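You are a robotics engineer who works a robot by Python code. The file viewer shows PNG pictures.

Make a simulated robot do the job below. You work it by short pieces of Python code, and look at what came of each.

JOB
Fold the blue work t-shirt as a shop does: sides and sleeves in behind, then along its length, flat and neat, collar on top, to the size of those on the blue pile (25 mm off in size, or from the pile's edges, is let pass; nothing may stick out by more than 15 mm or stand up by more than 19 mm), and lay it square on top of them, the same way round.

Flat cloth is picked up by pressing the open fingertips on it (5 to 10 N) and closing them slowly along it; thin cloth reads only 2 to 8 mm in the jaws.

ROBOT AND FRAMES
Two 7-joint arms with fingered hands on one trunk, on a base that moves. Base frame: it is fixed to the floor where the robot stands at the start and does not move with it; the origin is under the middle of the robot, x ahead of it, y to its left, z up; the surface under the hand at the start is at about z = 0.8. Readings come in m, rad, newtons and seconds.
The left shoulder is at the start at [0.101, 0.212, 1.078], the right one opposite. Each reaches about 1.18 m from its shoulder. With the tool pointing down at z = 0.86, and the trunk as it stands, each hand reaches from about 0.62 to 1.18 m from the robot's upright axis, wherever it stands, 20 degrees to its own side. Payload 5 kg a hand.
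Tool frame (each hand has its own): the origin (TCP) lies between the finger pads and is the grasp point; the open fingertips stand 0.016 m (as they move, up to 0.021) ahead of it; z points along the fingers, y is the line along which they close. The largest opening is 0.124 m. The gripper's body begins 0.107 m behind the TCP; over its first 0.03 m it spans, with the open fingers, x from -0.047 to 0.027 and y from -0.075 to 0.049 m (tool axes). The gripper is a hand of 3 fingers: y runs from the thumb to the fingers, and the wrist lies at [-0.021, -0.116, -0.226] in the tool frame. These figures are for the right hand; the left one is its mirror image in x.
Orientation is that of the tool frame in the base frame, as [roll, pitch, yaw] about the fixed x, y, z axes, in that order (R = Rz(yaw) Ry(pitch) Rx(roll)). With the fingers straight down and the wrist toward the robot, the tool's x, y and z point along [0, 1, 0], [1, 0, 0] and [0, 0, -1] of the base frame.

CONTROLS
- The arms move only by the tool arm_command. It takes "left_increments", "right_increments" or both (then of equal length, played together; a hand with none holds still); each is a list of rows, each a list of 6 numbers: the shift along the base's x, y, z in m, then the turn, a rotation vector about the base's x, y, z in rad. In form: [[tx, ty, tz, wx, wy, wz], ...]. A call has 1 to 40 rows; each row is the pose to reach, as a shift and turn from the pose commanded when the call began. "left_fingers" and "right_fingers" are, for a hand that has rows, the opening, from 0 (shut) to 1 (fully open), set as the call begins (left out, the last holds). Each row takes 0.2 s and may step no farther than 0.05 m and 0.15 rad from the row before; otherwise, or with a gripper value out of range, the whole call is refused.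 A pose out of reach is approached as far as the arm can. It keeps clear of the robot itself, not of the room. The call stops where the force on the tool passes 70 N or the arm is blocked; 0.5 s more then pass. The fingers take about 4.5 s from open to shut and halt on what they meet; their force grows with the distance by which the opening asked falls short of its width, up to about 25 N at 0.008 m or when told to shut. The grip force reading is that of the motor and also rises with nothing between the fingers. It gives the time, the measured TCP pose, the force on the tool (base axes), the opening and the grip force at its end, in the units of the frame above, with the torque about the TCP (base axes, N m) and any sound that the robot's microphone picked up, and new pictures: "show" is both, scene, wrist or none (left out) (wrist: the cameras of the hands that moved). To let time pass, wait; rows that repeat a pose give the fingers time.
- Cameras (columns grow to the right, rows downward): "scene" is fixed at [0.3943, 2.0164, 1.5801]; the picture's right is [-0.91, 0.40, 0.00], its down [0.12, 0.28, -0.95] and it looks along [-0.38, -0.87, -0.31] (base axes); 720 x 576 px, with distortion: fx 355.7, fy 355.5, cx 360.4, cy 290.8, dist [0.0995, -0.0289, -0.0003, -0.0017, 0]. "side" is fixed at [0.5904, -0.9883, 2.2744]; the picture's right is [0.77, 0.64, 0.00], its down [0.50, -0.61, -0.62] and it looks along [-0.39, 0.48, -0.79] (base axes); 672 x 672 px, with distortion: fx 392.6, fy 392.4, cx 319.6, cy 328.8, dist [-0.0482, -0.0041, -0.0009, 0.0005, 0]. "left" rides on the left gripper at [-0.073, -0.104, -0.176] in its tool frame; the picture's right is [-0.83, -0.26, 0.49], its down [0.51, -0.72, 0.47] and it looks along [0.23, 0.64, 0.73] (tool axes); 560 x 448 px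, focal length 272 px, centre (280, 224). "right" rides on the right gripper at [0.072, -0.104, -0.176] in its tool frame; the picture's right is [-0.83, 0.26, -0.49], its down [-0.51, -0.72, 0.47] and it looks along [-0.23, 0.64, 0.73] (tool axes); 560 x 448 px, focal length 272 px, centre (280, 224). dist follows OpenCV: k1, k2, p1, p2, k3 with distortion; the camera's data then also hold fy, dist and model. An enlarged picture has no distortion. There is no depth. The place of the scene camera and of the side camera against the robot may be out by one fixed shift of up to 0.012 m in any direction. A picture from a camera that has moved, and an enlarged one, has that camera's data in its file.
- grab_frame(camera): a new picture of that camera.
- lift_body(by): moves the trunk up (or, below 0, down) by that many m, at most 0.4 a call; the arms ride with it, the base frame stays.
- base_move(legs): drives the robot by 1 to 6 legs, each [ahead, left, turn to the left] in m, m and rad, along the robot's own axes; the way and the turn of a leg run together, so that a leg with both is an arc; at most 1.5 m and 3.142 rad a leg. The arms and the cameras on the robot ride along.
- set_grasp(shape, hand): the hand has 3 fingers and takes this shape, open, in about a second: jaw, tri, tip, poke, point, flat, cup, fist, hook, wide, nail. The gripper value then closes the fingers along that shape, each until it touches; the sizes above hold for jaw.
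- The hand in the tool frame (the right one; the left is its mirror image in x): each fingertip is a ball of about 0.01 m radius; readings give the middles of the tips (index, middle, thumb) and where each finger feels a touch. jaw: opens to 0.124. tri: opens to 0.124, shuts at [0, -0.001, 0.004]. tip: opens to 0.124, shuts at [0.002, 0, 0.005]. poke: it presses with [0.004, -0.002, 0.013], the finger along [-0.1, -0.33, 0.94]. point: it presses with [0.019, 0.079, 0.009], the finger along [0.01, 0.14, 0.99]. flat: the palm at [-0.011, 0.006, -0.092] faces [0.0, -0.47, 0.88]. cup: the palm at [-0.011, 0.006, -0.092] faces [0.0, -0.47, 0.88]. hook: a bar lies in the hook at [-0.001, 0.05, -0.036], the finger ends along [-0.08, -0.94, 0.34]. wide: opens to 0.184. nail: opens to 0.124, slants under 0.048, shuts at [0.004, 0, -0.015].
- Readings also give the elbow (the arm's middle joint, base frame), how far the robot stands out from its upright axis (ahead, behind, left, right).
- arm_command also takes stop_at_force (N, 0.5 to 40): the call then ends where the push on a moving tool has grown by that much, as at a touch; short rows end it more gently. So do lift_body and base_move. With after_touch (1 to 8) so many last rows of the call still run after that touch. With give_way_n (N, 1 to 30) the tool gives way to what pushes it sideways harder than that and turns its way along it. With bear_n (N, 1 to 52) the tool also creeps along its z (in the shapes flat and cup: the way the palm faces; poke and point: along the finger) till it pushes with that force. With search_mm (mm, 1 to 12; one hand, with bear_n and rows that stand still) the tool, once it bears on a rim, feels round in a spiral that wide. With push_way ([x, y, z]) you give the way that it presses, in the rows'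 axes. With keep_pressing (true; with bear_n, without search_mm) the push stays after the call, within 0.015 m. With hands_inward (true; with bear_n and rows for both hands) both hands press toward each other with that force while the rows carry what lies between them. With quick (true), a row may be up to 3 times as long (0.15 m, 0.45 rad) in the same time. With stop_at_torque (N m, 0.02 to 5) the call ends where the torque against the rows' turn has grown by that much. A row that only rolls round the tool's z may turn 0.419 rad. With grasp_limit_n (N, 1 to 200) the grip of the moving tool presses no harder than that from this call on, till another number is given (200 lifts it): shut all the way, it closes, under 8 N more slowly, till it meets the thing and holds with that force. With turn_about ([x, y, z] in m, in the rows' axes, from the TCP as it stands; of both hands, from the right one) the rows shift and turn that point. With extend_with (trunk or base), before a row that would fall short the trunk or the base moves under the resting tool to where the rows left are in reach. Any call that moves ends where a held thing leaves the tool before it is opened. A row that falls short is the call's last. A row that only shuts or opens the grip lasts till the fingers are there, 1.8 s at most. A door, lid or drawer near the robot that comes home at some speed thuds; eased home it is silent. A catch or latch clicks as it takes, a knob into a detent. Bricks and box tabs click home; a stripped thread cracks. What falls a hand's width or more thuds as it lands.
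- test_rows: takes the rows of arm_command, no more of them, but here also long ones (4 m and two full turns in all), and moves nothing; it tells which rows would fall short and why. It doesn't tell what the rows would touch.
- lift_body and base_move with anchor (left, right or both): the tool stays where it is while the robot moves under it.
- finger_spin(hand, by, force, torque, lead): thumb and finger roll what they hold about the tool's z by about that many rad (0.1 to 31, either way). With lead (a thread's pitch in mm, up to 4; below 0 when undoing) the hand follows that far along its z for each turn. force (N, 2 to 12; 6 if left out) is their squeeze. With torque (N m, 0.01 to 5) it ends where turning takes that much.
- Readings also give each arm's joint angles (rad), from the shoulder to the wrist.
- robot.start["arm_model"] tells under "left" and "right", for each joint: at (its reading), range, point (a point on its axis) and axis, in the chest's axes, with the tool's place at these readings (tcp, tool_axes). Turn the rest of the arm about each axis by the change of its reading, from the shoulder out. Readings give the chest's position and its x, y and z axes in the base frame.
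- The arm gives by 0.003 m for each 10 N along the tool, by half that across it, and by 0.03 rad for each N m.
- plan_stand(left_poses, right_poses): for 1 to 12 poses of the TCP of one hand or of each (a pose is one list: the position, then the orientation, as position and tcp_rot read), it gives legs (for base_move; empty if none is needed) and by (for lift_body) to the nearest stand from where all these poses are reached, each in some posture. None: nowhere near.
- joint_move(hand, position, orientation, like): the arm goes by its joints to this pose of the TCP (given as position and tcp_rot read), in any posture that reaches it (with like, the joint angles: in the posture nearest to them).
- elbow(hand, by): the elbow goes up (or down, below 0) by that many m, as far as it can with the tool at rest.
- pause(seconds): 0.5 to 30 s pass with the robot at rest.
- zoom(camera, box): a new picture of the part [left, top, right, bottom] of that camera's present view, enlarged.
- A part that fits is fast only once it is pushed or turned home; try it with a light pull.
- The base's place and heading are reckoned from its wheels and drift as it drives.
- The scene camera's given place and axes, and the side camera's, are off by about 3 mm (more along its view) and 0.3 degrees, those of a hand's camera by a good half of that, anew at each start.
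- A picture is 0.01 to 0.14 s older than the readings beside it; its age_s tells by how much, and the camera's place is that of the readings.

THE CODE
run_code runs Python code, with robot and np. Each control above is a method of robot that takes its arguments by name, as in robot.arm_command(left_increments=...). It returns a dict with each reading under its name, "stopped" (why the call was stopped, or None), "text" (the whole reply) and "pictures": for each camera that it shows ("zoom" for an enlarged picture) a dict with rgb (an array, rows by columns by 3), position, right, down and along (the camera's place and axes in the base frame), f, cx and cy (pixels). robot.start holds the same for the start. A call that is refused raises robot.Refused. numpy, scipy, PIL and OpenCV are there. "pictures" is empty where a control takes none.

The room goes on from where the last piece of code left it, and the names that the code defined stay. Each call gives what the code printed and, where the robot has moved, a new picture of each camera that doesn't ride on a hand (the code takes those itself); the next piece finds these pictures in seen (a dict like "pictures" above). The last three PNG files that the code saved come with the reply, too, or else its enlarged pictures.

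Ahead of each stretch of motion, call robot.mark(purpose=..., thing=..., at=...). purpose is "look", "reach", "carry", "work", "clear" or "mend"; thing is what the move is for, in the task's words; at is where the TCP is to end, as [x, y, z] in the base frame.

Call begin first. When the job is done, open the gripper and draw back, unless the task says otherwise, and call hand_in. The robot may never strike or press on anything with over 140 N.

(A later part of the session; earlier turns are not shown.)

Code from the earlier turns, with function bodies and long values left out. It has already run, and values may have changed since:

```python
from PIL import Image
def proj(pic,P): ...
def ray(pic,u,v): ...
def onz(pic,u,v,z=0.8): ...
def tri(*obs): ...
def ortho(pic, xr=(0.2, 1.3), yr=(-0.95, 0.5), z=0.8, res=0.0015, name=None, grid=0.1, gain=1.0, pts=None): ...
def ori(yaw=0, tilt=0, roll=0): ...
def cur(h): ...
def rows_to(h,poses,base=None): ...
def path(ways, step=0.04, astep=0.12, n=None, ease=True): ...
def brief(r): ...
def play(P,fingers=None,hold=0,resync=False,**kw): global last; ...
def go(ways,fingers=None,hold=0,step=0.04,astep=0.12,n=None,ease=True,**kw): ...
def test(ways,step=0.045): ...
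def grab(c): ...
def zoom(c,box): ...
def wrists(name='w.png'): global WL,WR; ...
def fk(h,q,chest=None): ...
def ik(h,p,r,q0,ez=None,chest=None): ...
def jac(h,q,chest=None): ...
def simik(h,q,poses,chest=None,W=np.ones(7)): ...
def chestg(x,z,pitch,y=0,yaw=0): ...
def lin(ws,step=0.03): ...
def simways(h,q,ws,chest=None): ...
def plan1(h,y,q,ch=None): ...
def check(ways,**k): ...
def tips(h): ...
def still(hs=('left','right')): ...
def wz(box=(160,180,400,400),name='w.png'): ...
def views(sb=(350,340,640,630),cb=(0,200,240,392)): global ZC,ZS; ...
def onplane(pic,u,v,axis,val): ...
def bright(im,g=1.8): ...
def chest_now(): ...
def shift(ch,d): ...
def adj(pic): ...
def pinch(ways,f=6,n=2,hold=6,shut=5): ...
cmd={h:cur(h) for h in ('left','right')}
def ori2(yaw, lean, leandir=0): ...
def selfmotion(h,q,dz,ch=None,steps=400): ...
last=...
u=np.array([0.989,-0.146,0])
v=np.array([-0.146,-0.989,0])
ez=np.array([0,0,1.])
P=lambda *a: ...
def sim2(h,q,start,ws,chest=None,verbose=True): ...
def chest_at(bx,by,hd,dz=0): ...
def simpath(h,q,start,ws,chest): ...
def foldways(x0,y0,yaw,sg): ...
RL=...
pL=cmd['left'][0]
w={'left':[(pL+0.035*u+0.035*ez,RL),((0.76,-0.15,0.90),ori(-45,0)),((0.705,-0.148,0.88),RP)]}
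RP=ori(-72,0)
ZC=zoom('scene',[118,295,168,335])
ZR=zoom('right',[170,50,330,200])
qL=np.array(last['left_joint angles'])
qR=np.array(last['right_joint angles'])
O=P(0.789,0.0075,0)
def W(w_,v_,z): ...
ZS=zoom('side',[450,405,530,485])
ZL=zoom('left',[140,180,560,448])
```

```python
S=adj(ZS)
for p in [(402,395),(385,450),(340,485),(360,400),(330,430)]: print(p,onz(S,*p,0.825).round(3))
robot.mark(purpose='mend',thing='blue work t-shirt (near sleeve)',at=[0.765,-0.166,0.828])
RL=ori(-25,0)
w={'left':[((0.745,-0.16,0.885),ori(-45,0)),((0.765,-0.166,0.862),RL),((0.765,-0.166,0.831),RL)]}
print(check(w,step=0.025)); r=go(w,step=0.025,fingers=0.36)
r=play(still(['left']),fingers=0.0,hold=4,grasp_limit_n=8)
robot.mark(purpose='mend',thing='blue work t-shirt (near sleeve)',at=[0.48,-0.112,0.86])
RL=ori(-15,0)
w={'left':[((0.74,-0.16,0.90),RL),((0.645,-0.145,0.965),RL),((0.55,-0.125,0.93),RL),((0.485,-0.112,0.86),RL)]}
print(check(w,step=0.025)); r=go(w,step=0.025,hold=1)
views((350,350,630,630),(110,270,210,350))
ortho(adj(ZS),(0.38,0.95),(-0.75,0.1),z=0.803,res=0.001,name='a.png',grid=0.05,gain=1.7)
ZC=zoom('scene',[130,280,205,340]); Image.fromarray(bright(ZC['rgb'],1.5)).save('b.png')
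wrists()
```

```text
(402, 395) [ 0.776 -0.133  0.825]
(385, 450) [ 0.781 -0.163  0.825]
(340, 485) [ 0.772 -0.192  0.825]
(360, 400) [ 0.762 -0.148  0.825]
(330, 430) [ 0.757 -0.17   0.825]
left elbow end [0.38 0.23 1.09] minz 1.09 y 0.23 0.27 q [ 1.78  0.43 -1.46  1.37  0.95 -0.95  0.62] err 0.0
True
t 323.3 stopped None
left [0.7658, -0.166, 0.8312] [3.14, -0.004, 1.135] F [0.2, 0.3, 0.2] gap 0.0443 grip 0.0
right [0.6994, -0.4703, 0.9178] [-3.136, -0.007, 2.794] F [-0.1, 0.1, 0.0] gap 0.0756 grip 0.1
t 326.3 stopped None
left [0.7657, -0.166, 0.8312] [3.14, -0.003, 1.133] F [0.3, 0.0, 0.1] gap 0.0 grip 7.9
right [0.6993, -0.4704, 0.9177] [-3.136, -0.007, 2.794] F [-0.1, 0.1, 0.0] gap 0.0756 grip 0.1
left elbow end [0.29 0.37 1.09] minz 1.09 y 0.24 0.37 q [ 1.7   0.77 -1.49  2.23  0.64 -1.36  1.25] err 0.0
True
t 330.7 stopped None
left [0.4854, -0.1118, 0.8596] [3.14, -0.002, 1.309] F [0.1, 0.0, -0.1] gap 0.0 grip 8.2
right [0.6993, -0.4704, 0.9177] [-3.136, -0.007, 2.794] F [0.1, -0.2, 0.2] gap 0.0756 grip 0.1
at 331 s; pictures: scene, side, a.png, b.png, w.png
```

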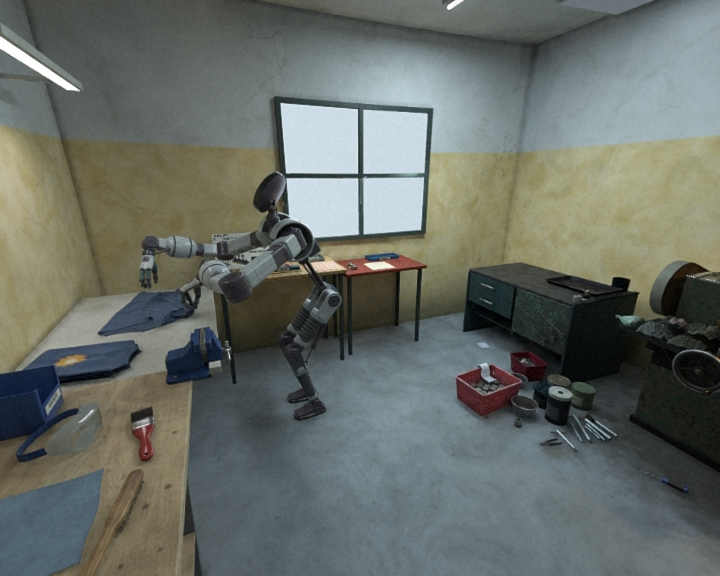

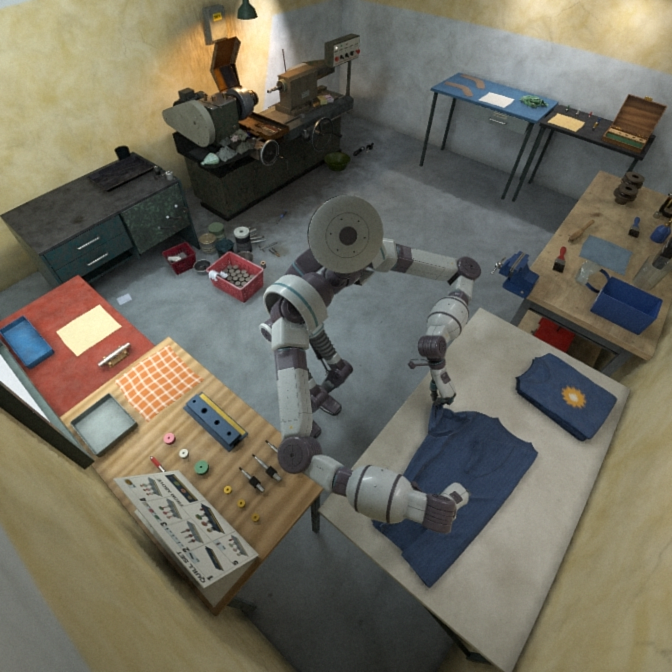

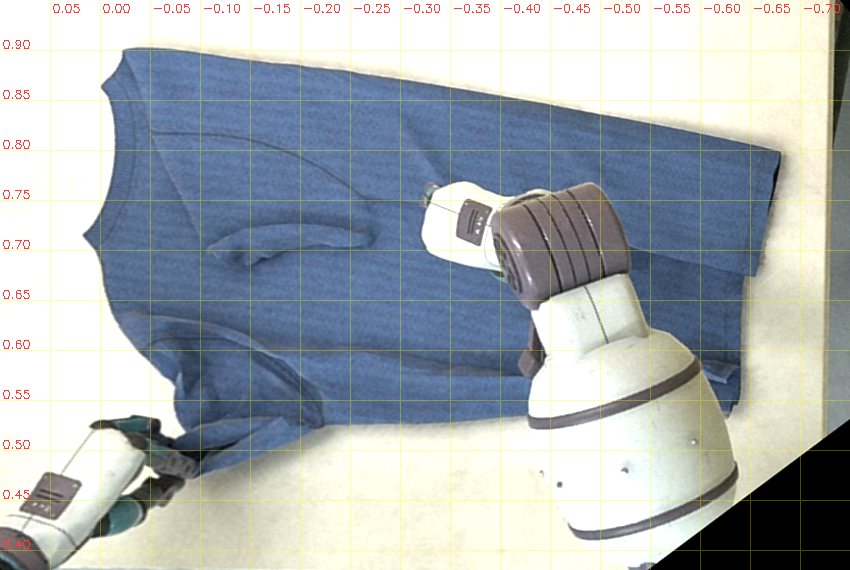

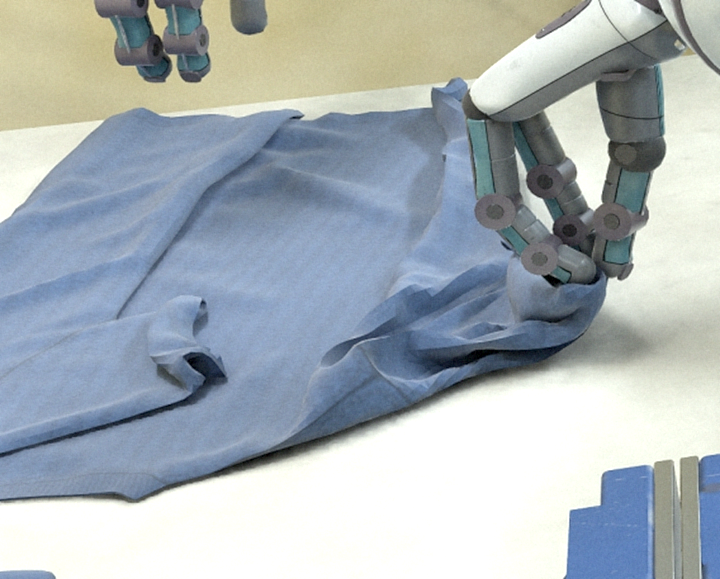

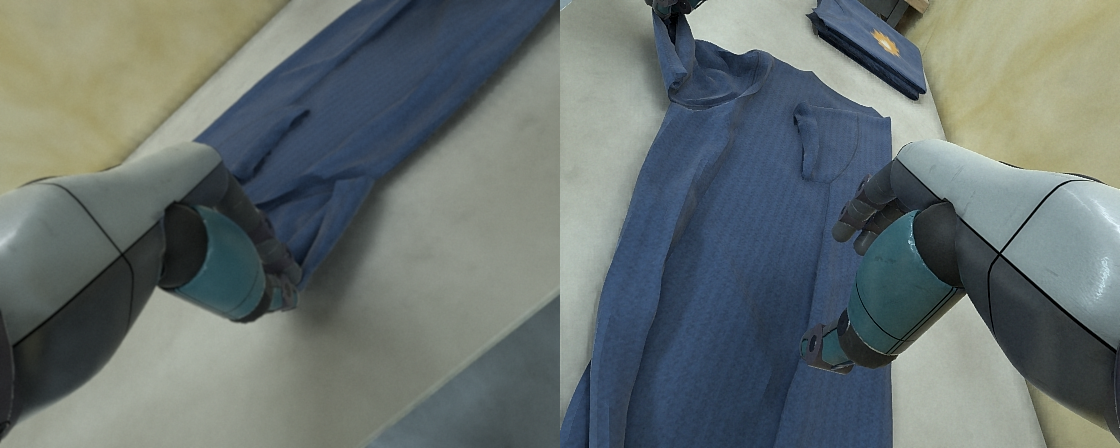

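```python
r=go({'left':[((0.442,-0.102,0.83),RL)]},step=0.012,hold=1)
ZS=zoom('side',[390,370,530,510]); ortho(adj(ZS),(0.38,0.80),(-0.45,0.08),z=0.805,res=0.0007,name='a.png',grid=0.05,gain=1.9)
ZC=zoom('scene',[145,285,205,335]); Image.fromarray(bright(ZC['rgb'],1.5)).save('b.png')
ZR=zoom('right',[60,0,260,160]); ZL=zoom('left',[200,120,420,320]); Image.fromarray(np.hstack([bright(ZL['rgb'],1.8),bright(ZR['rgb'],1.8)])).save('c.png')
```

```text
t 333.0 stopped None
left [0.4426, -0.102, 0.83] [3.142, -0.002, 1.311] F [0.7, -0.2, -0.2] gap 0.0 grip 7.7
right [0.6994, -0.4704, 0.9176] [-3.136, -0.007, 2.794] F [-0.2, -0.3, 0.2] gap 0.0756 grip 0.1
at 333 s; pictures: scene, side, a.png, b.png, c.png
```

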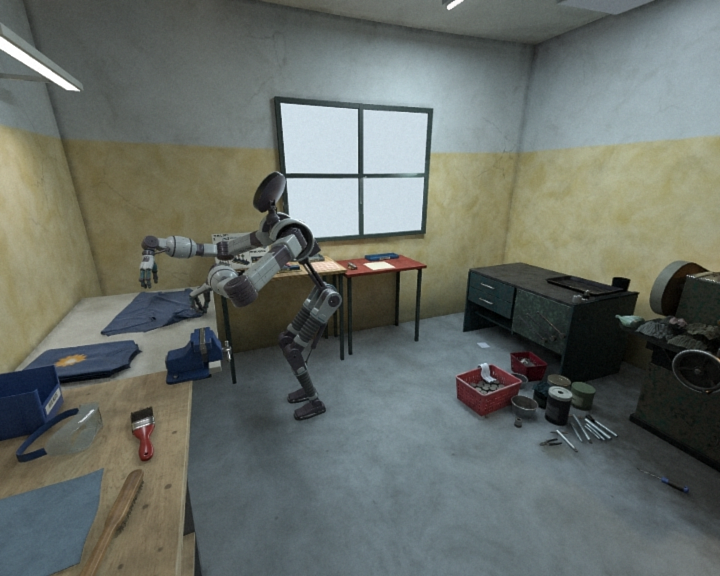

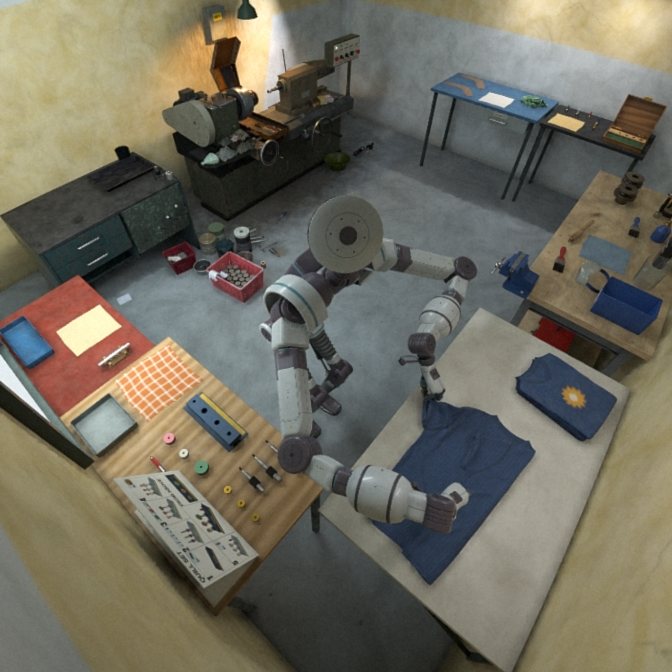

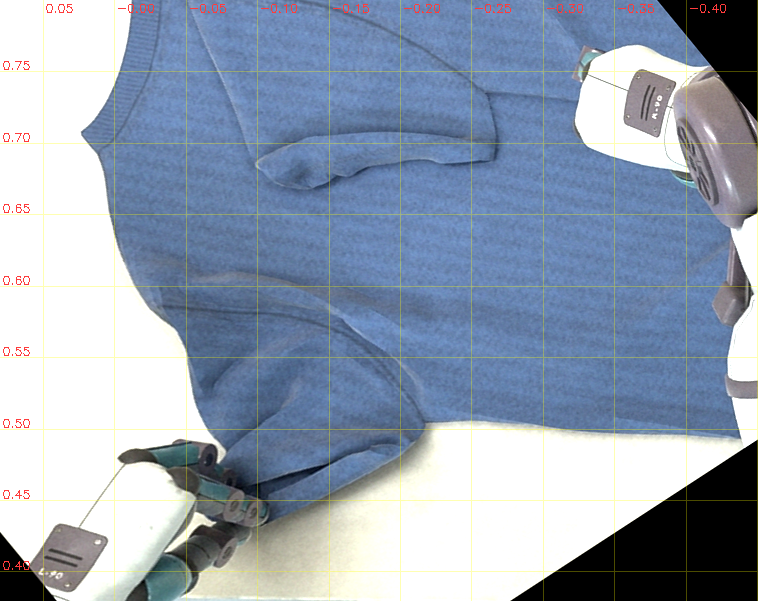

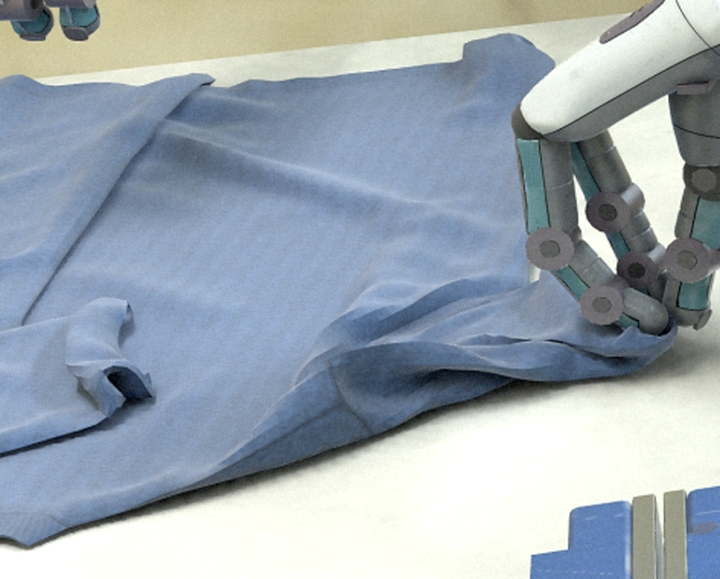

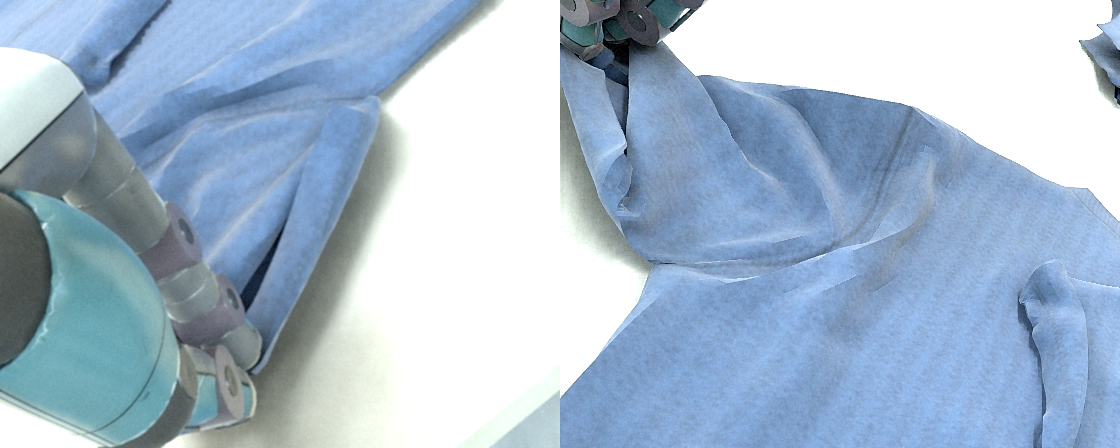

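```python
robot.mark(purpose='clear',thing='blue work t-shirt (near sleeve)',at=[0.42,-0.06,0.90])
w={'left':[((0.408,-0.09,0.825),RL),((0.395,-0.085,0.83),RL),((0.42,-0.05,0.91),RL)]}
t=test(w)
r=go({'left':[((0.44,-0.10,0.825),RL)]},fingers=0.4,n=3,hold=4)
r=go(w,step=0.015)
ZS=zoom('side',[350,350,630,630]); ortho(adj(ZS),(0.38,0.95),(-0.75,0.1),z=0.805,res=0.001,name='a.png',grid=0.05,gain=1.8)
ZC=zoom('scene',[145,285,205,335]); Image.fromarray(bright(ZC['rgb'],1.5)).save('b.png')
ZR=zoom('right',[40,0,240,160]); ZL=zoom('left',[260,180,520,400]); Image.fromarray(np.hstack([bright(ZL['rgb'],1.8),bright(ZR['rgb'],1.8)])).save('c.png')
```

```text
every row is in reach
left fingertips at the last pose, as now bent (base frame): [[0.421, -0.058, 0.905], [0.428, -0.035, 0.905], [0.41, -0.046, 0.905]]
t 334.5 stopped None
left [0.4404, -0.1001, 0.8254] [3.142, -0.002, 1.311] F [0.2, 0.1, 0.0] gap 0.0479 grip 0.1
right [0.6993, -0.4704, 0.9177] [-3.136, -0.007, 2.794] F [-0.3, -0.3, 0.3] gap 0.0756 grip 0.0
t 337.6 stopped None
left [0.4203, -0.0503, 0.9102] [3.142, -0.002, 1.309] F [-0.2, -0.1, -0.1] gap 0.0479 grip 0.0
right [0.6993, -0.4704, 0.9175] [-3.136, -0.007, 2.794] F [-0.2, -0.3, 0.1] gap 0.0756 grip 0.0
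at 338 s; pictures: scene, side, a.png, b.png, c.png
```

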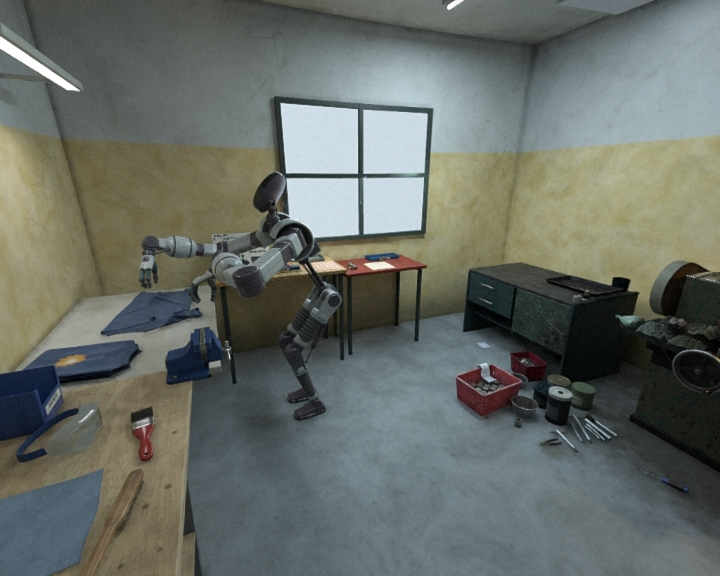

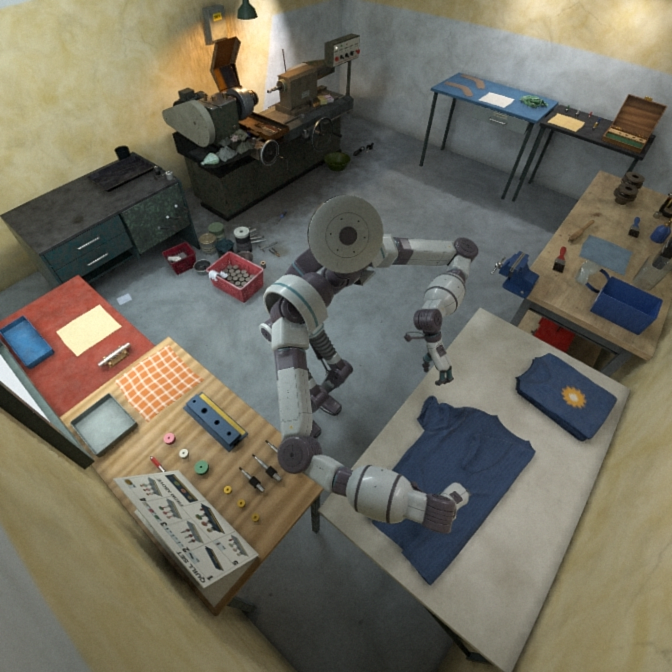

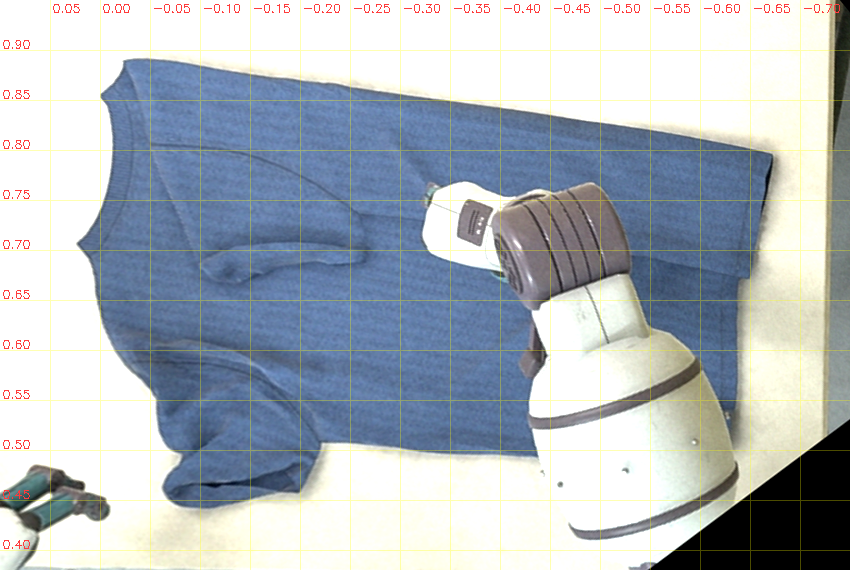

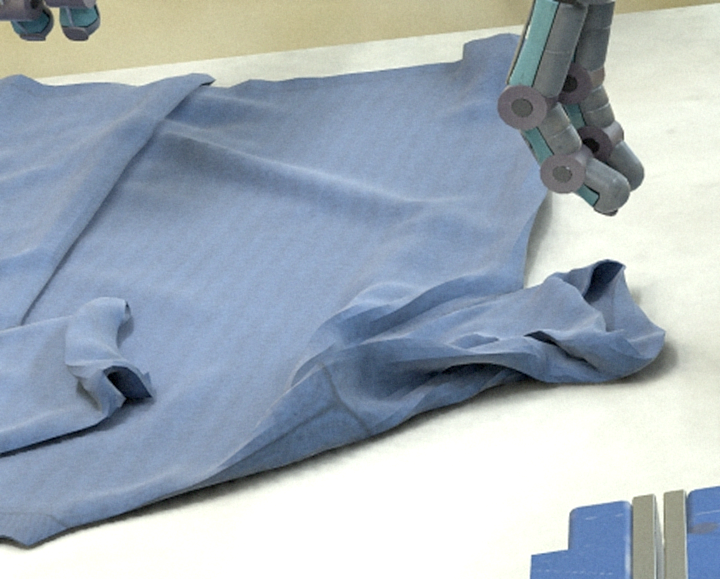

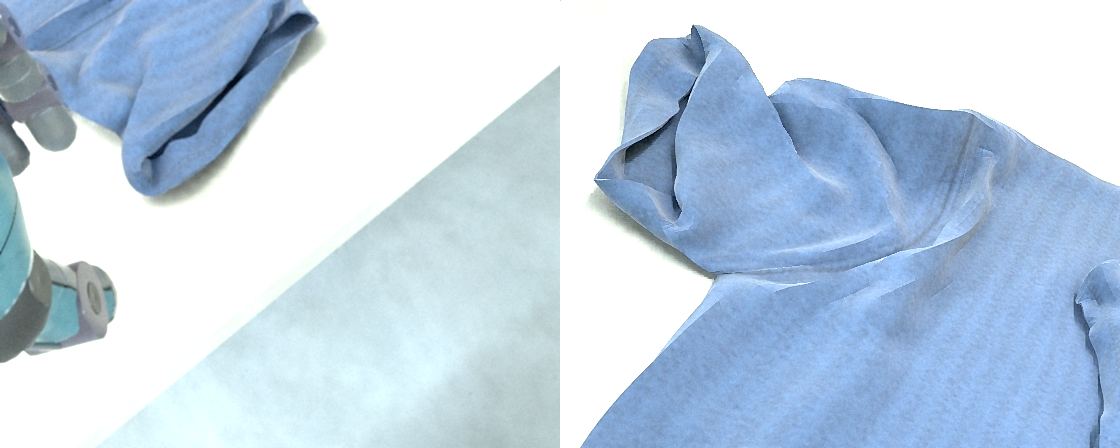

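```python
RB=ori(84,0); RS=ori(-85,0)
qL=np.array(last['left_joint angles']); qR=np.array(last['right_joint angles'])
sim2('left',qL,cmd['left'],[((0.55,-0.09,0.91),ori(-60,0)),((0.622,-0.118,0.86),RS),((0.622,-0.118,0.815),RS),((0.41,-0.135,0.815),RS)])
sim2('right',qR,cmd['right'],[((0.745,-0.22,0.90),RB),((0.745,-0.17,0.82),RB)])
robot.mark(purpose='mend',thing='blue work t-shirt (near sleeve)',at=[0.622,-0.118,0.82])
w={'right':[((0.735,-0.27,0.91),ori(80,0)),((0.745,-0.175,0.865),RB),((0.745,-0.17,0.83),RB)],
   'left':[((0.52,-0.08,0.915),ori(-50,0)),((0.615,-0.115,0.875),RS),((0.622,-0.118,0.835),RS)]}
check(w,step=0.035)
r=go(w,step=0.035,fingers={'right':0.6,'left':0.48})
r=play(still(['right']),hold=5,bear_n=9,keep_pressing=True,resync=True)
print(r['right_elbow'])
ZC=zoom('scene',[120,275,205,340]); Image.fromarray(bright(ZC['rgb'],1.5)).save('b.png')
wrists()
```

```text
l [ 0.55 -0.09  0.91] q [ 1.86  0.85 -1.49  1.96  1.36 -0.91  0.09] el [0.29 0.4  1.15] minz 1.13 wr [0.51 0.02 1.14] err 0.0
   l [ 0.62 -0.12  0.86] q [ 1.8   0.65 -1.46  1.57  1.76 -0.99 -0.7 ] el [0.34 0.33 1.12] minz 1.12 wr [ 0.63 -0.    1.09] err 0.0
   l [ 0.62 -0.12  0.82] q [ 1.75  0.64 -1.48  1.53  1.74 -0.94 -0.74] el [0.34 0.32 1.1 ] minz 1.1 wr [ 0.63 -0.    1.04] err 0.0
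   l [ 0.41 -0.14  0.82] q [ 1.72  0.83 -1.59  2.12  1.37 -0.83 -0.23] el [0.28 0.4  1.1 ] minz 1.1 wr [ 0.42 -0.02  1.04] err 0.0
   r [ 0.74 -0.22  0.9 ] q [ 1.61  0.4  -0.86  1.13  1.48 -1.43 -0.95] el [ 0.36 -0.52  1.04] minz 1.04 wr [ 0.75 -0.34  1.13] err 0.0
   r [ 0.74 -0.17  0.82] q [ 1.55  0.32 -0.9   1.05  1.43 -1.33 -0.98] el [ 0.36 -0.48  1.01] minz 1.01 wr [ 0.75 -0.29  1.05] err 0.0
right elbow end [ 0.36 -0.48  1.01] minz 1.01 y -0.67 -0.48 q [ 1.56  0.32 -0.9   1.06  1.43 -1.34 -0.97] err 0.0
left elbow end [0.34 0.32 1.11] minz 1.11 y 0.32 0.44 q [ 1.77  0.64 -1.47  1.55  1.74 -0.96 -0.72] err 0.0
t 341.2 stopped None
left [0.6223, -0.1176, 0.8353] [-3.14, 0.0, 0.087] F [0.2, 0.1, 0.4] gap 0.058 grip 0.2
right [0.7448, -0.1706, 0.8282] [-3.134, -0.012, 3.037] F [-0.3, -0.2, 0.7] gap 0.0756 grip 0.1
t 342.6 stopped None
left [0.6215, -0.1178, 0.8351] [-3.14, 0.0, 0.087] F [0.2, 0.1, 0.1] gap 0.058 grip 0.0
right [0.7447, -0.1699, 0.8157] [-3.14, -0.009, 3.037] F [-0.9, -0.8, 7.1] gap 0.0756 grip 0.0
[0.3571, -0.4751, 1.0078]
at 343 s; pictures: scene, side, b.png, w.png
```

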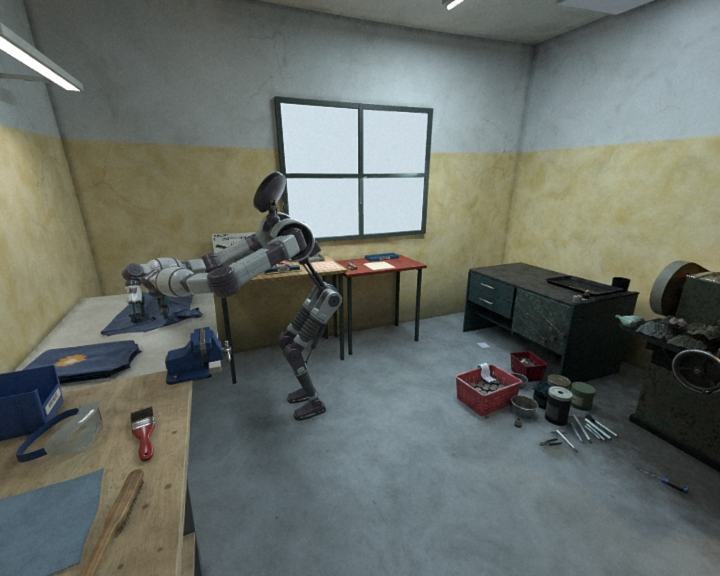

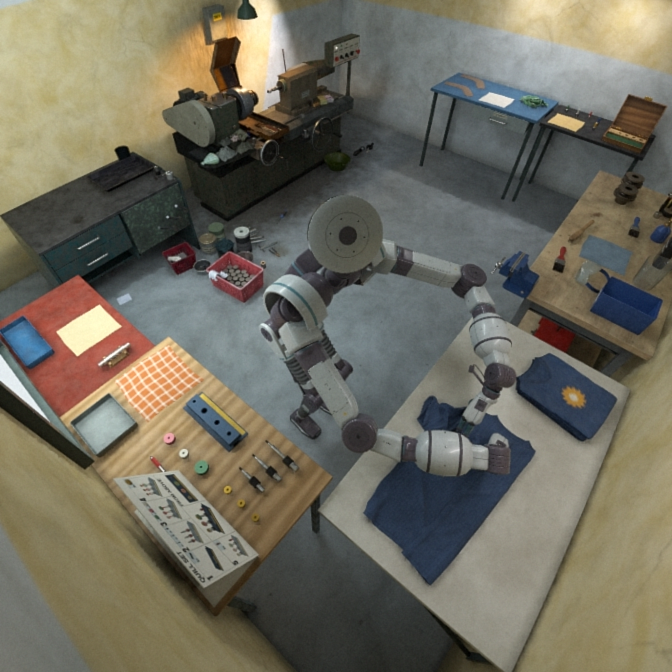

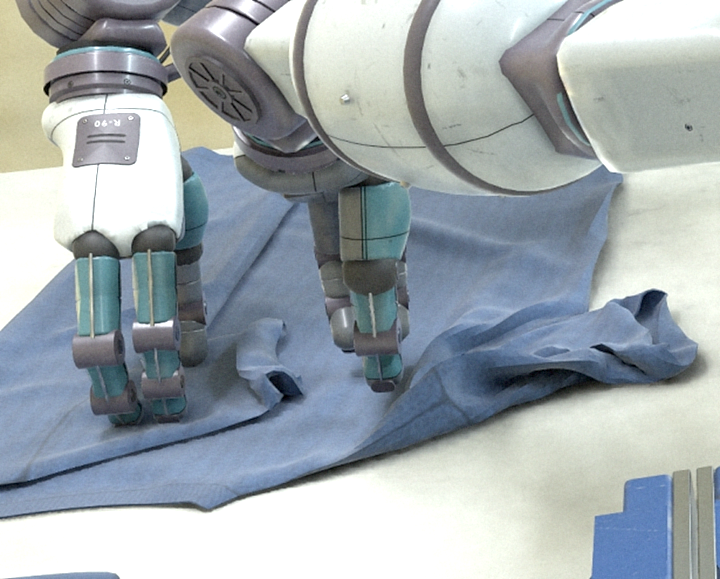

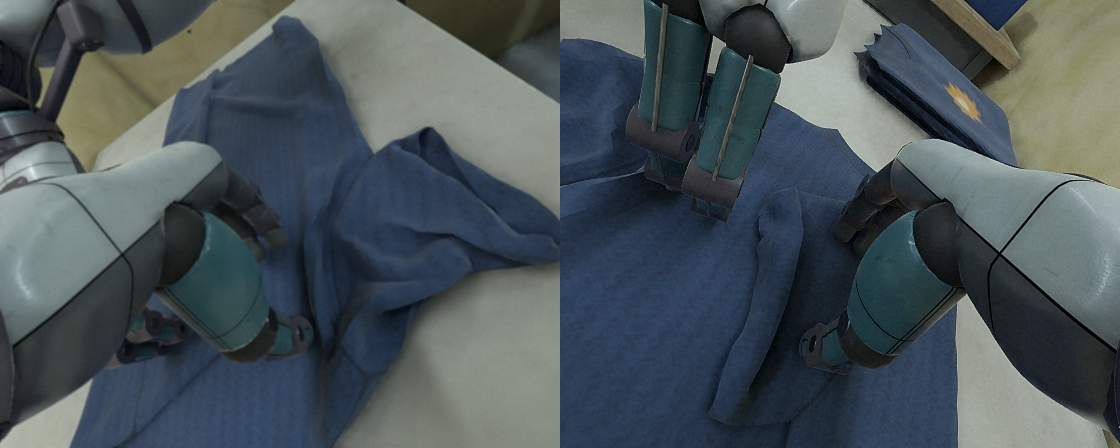

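```python
robot.mark(purpose='work',thing='blue work t-shirt (near sleeve)',at=[0.415,-0.135,0.817])
r=go({'left':[((0.618,-0.118,0.819),RS)]},n=3,hold=1)
cmd['left']=cur('left'); z=cmd['left'][0][2]
r=go({'left':[((0.53,-0.124,z),RS),((0.415,-0.135,z),RS)]},step=0.013,fingers=0.68,bear_n=3,resync=True)
ZC=zoom('scene',[135,280,210,340]); Image.fromarray(bright(ZC['rgb'],1.5)).save('b.png')
ZS=zoom('side',[390,370,530,510]); ortho(adj(ZS),(0.35,0.80),(-0.45,0.08),z=0.805,res=0.0007,name='a.png',grid=0.05,gain=1.9)
wrists()
```

```text
t 344.4 stopped None
left [0.6179, -0.1177, 0.8195] [-3.14, 0.0, 0.087] F [0.2, 0.3, -0.1] gap 0.058 grip 0.1
right [0.7446, -0.1699, 0.8158] [3.142, -0.007, 3.035] F [-1.2, -1.6, 10.0] gap 0.0752 grip 0.1
t 349.0 stopped None
left [0.4172, -0.1354, 0.8153] [3.138, -0.007, 0.098] F [6.0, 0.6, 3.1] gap 0.0839 grip 0.0
right [0.7432, -0.169, 0.8152] [-3.14, -0.011, 3.042] F [-4.6, -0.2, 9.6] gap 0.068 grip 1.2
at 349 s; pictures: scene, side, b.png, a.png, w.png
```

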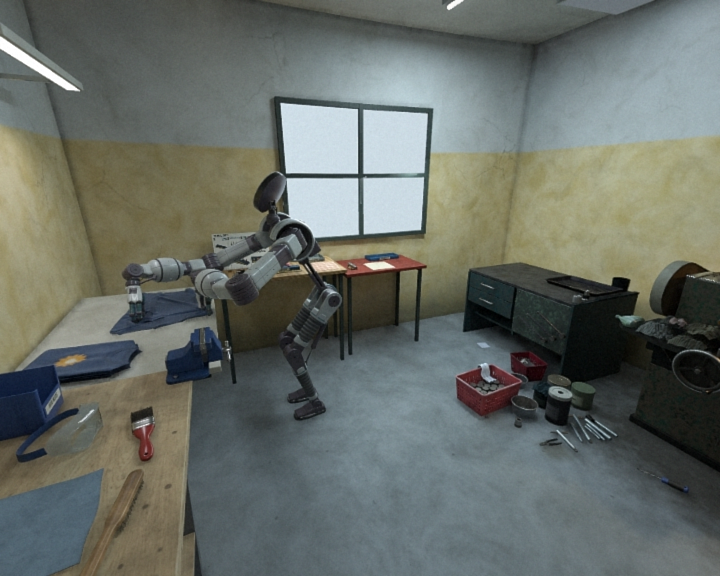

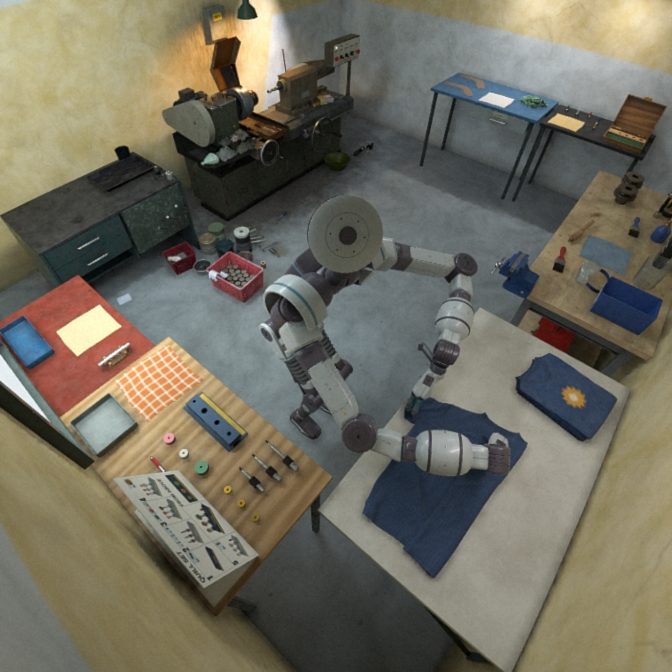

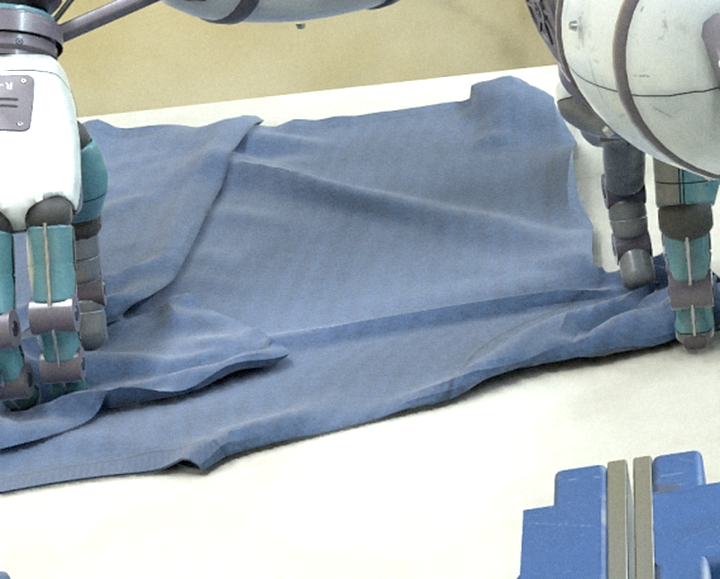

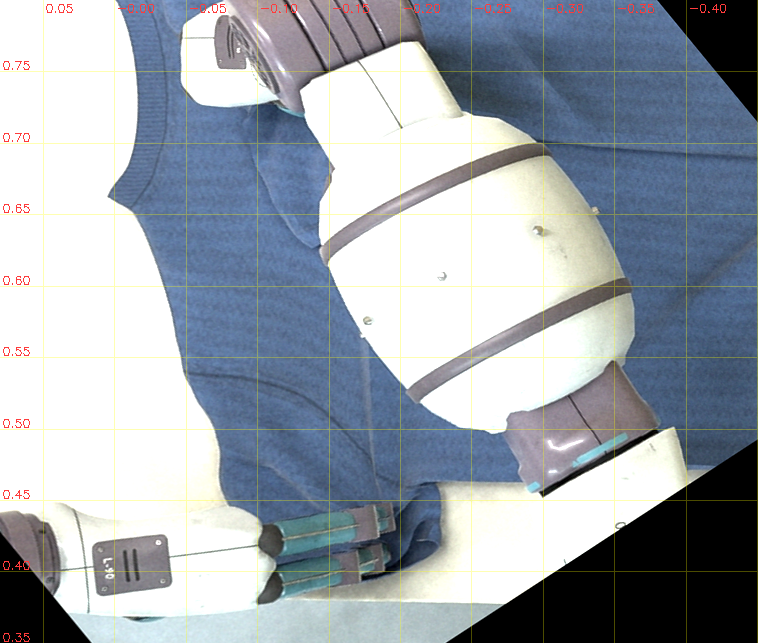

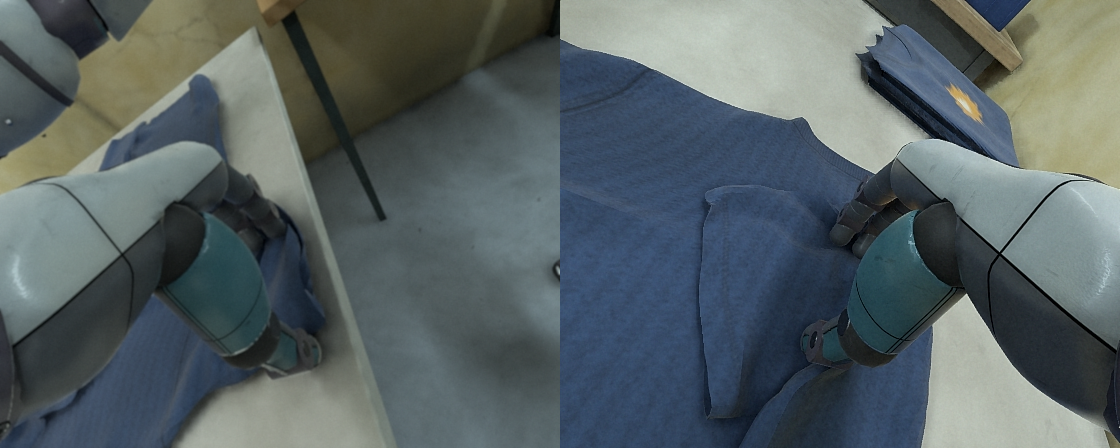

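```python
robot.mark(purpose='clear',thing='blue work t-shirt',at=[0.44,-0.04,0.92])
cmd['left']=cur('left'); cmd['right']=cur('right')
r=go({'left':[((0.419,-0.135,0.84),RS)]},n=4)
w={'left':[((0.425,-0.11,0.88),ori(-75,0)),((0.45,-0.02,0.93),ori(-45,0))],'right':[((0.744,-0.172,0.87),RB),((0.76,-0.33,0.96),ori(70,0))]}
check(w,step=0.03); r=go(w,step=0.03,fingers={'left':0.3})
views((350,350,630,630),(100,270,220,360))
ortho(adj(ZS),(0.35,0.95),(-0.75,0.1),z=0.805,res=0.001,name='a.png',grid=0.05,gain=1.8)
Image.fromarray(bright(ZC['rgb'],1.4)).save('b.png')
wrists()
```

```text
t 350.2 stopped None
left [0.4167, -0.1348, 0.8387] [-3.136, 0.005, 0.082] F [0.2, 0.2, -0.1] gap 0.0842 grip 0.0
right [0.7437, -0.169, 0.8152] [-3.14, -0.01, 3.039] F [-2.3, 0.2, 9.1] gap 0.0677 grip 0.6
left elbow end [0.19 0.48 1.14] minz 1.09 y 0.4 0.48 q [ 1.73  1.09 -1.35  2.3   1.11 -1.02  0.49] err 0.0
right elbow end [ 0.34 -0.58  1.07] minz 1.01 y -0.58 -0.48 q [ 1.63  0.54 -0.79  1.18  1.46 -1.44 -0.78] err 0.0
t 353.7 stopped None
left [0.4488, -0.0207, 0.9282] [3.14, 0.007, 0.775] F [0.1, 0.2, -0.3] gap 0.0374 grip 0.0
right [0.7609, -0.3312, 0.9546] [-3.14, 0.007, 2.793] F [-0.2, 0.1, 0.5] gap 0.0742 grip 0.0
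at 354 s; pictures: scene, side, a.png, b.png, w.png
```

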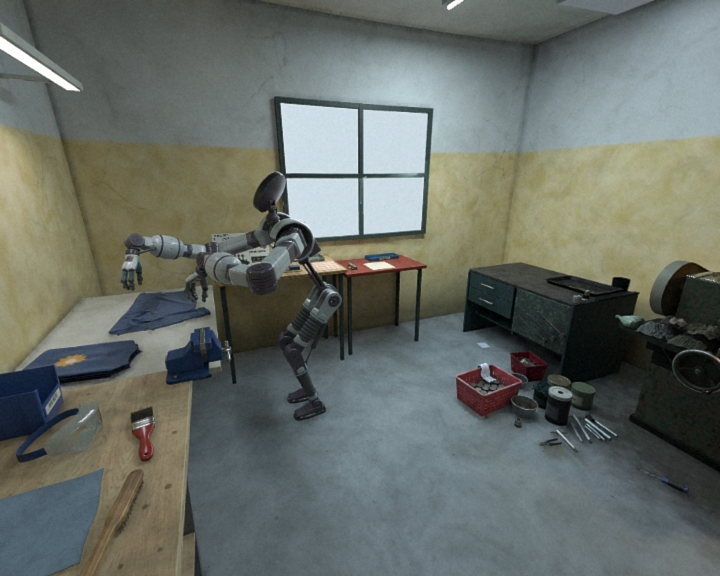

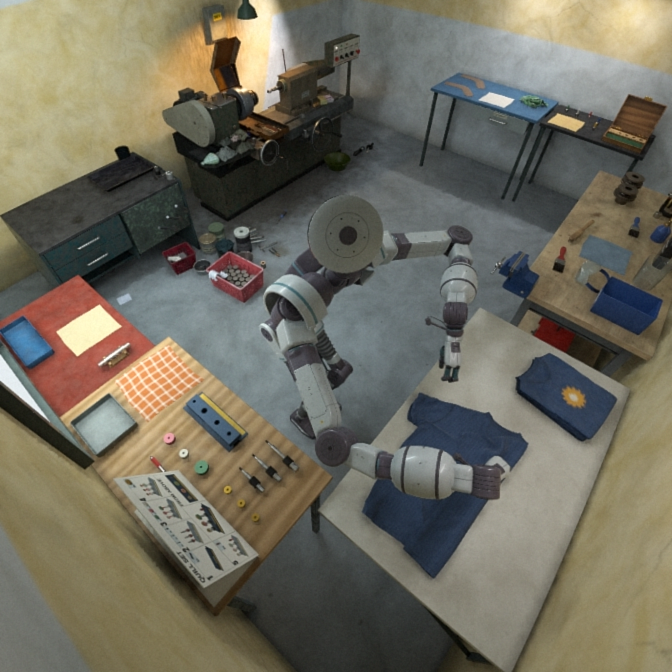

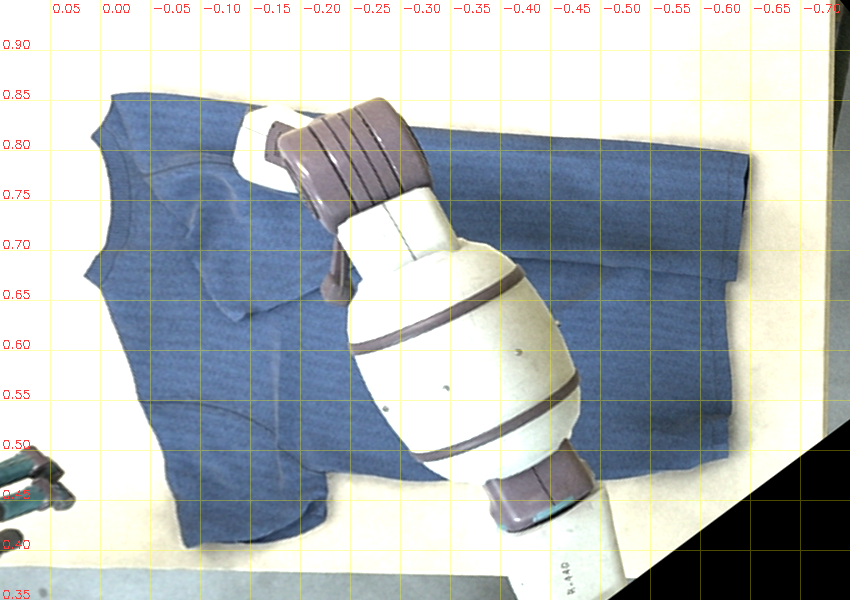

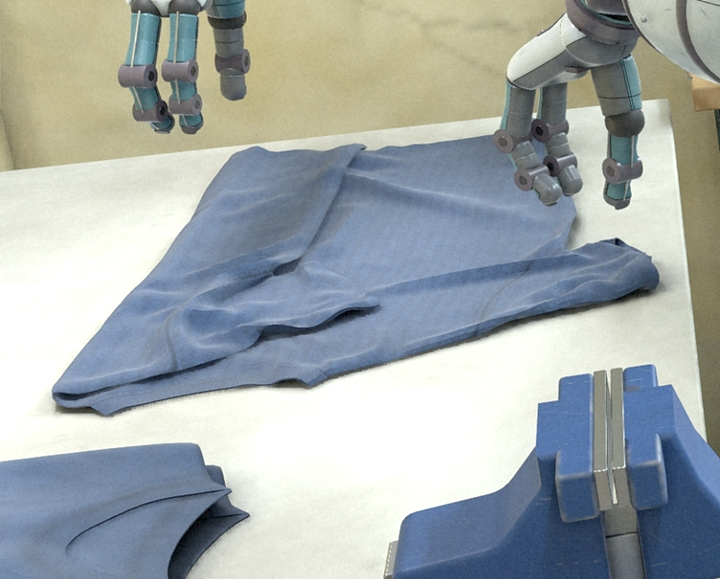

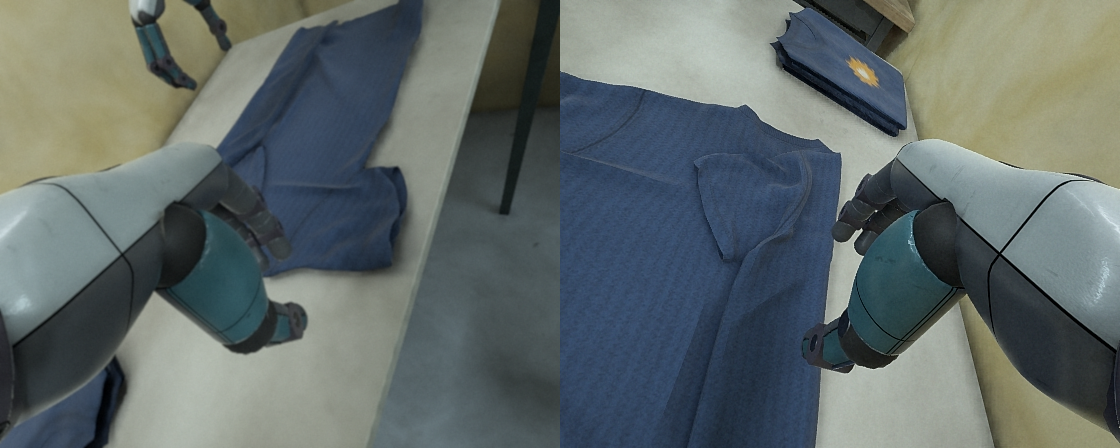

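```python
ortho(WR,(0.55,0.90),(-0.45,0.03),z=0.808,res=0.0006,name='a.png',grid=0.05,gain=2.2)
ZC=zoom('scene',[108,295,172,340]); Image.fromarray(bright(ZC['rgb'],1.5)).save('b.png')
ZR=zoom('right',[110,120,310,320]); Image.fromarray(bright(ZR['rgb'],1.9)).save('c.png')
```

```text
at 354 s; pictures: a.png, b.png, c.png
```

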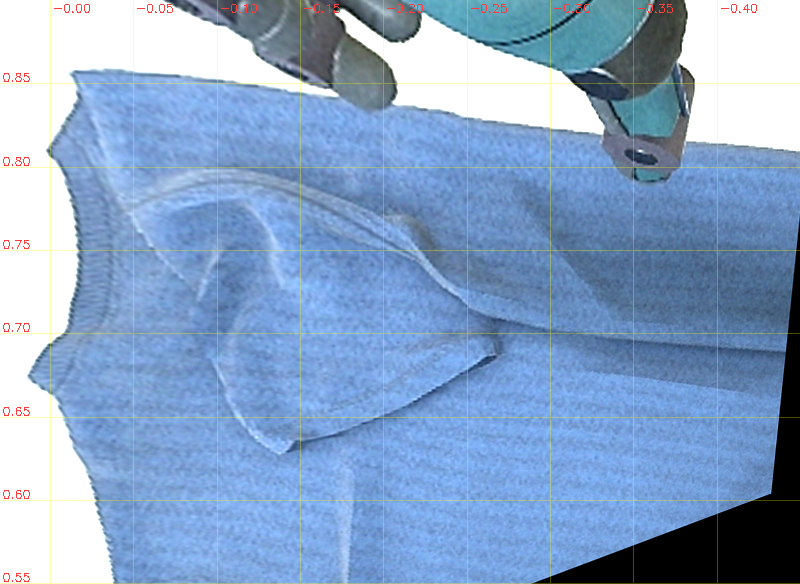

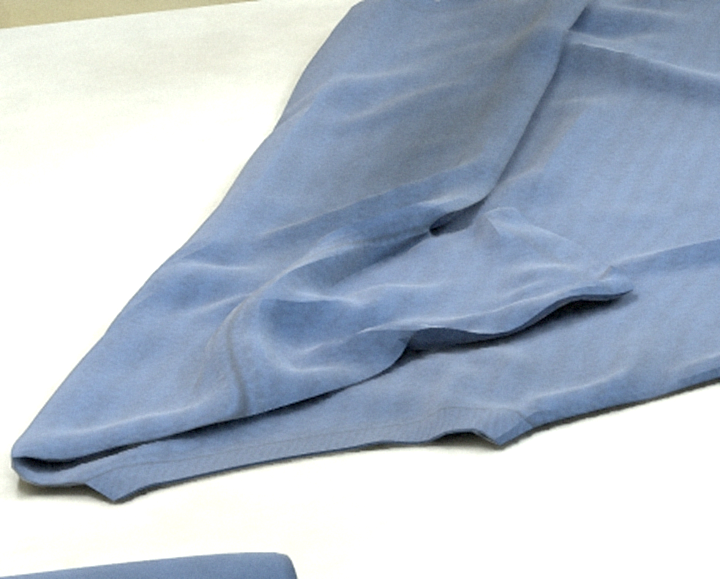

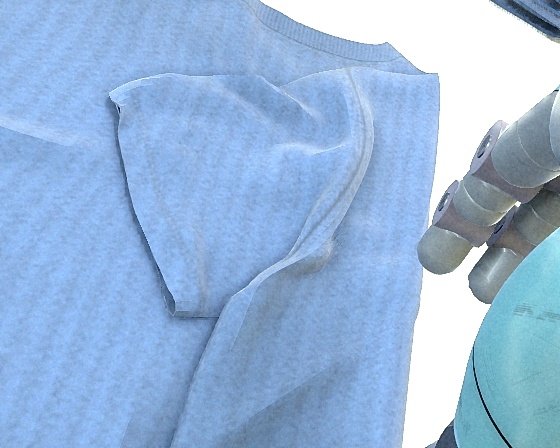

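```python
robot.mark(purpose='mend',thing='blue work t-shirt (far sleeve ridge)',at=[0.778,-0.186,0.825])
RB=ori(60,0)
w={'right':[((0.735,-0.20,0.885),RB),((0.732,-0.173,0.85),RB),((0.733,-0.173,0.83),RB)]}
check(w,step=0.03); r=go(w,step=0.03,fingers=0.8)
z=cmd['right'][0][2]+(0.8245-r['right_position'][2])
r=go({'right':[((0.745,-0.176,z),RB),((0.778,-0.186,z),RB)]},step=0.008)
robot.mark(purpose='reach',thing='blue work t-shirt (near hem corner)',at=[0.56,-0.56,0.93])
w={'right':[((0.78,-0.19,0.865),RB),((0.74,-0.33,0.95),ori(55,0))]}
check(w,step=0.03); r=go(w,step=0.03,fingers=0.3)
wrists()
ortho(WR,(0.55,0.90),(-0.45,0.03),z=0.808,res=0.0006,name='a.png',grid=0.05,gain=2.2)
ZC=zoom('scene',[108,295,172,340]); Image.fromarray(bright(ZC['rgb'],1.5)).save('b.png')
```

```text
right elbow end [ 0.33 -0.52  0.99] minz 0.99 y -0.58 -0.52 q [ 1.47  0.41 -0.88  1.32  1.18 -1.19 -0.43] err 0.0
t 356.3 stopped None
left [0.4486, -0.0203, 0.9285] [3.14, 0.007, 0.775] F [0.2, 0.1, -0.2] gap 0.0374 grip 0.3
right [0.7338, -0.1743, 0.8244] [-3.138, 0.002, 2.614] F [-0.5, -0.6, 0.4] gap 0.1001 grip 0.0
t 358.6 stopped None
left [0.4486, -0.0205, 0.9285] [3.14, 0.007, 0.775] F [0.1, 0.2, -0.2] gap 0.0374 grip 0.1
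right [0.7787, -0.187, 0.8245] [-3.138, 0.0, 2.614] F [-0.5, -0.5, 0.2] gap 0.1001 grip 0.0
right elbow end [ 0.31 -0.61  1.04] minz 1.01 y -0.61 -0.5 q [ 1.55  0.62 -0.77  1.39  1.32 -1.33 -0.44] err 0.0
t 361.1 stopped None
left [0.4486, -0.0202, 0.9283] [3.14, 0.007, 0.775] F [0.1, 0.3, -0.1] gap 0.0374 grip 0.1
right [0.7406, -0.3311, 0.9445] [-3.138, 0.002, 2.527] F [0.1, -0.2, 0.1] gap 0.0378 grip 0.0
at 361 s; pictures: scene, side, w.png, a.png, b.png
```

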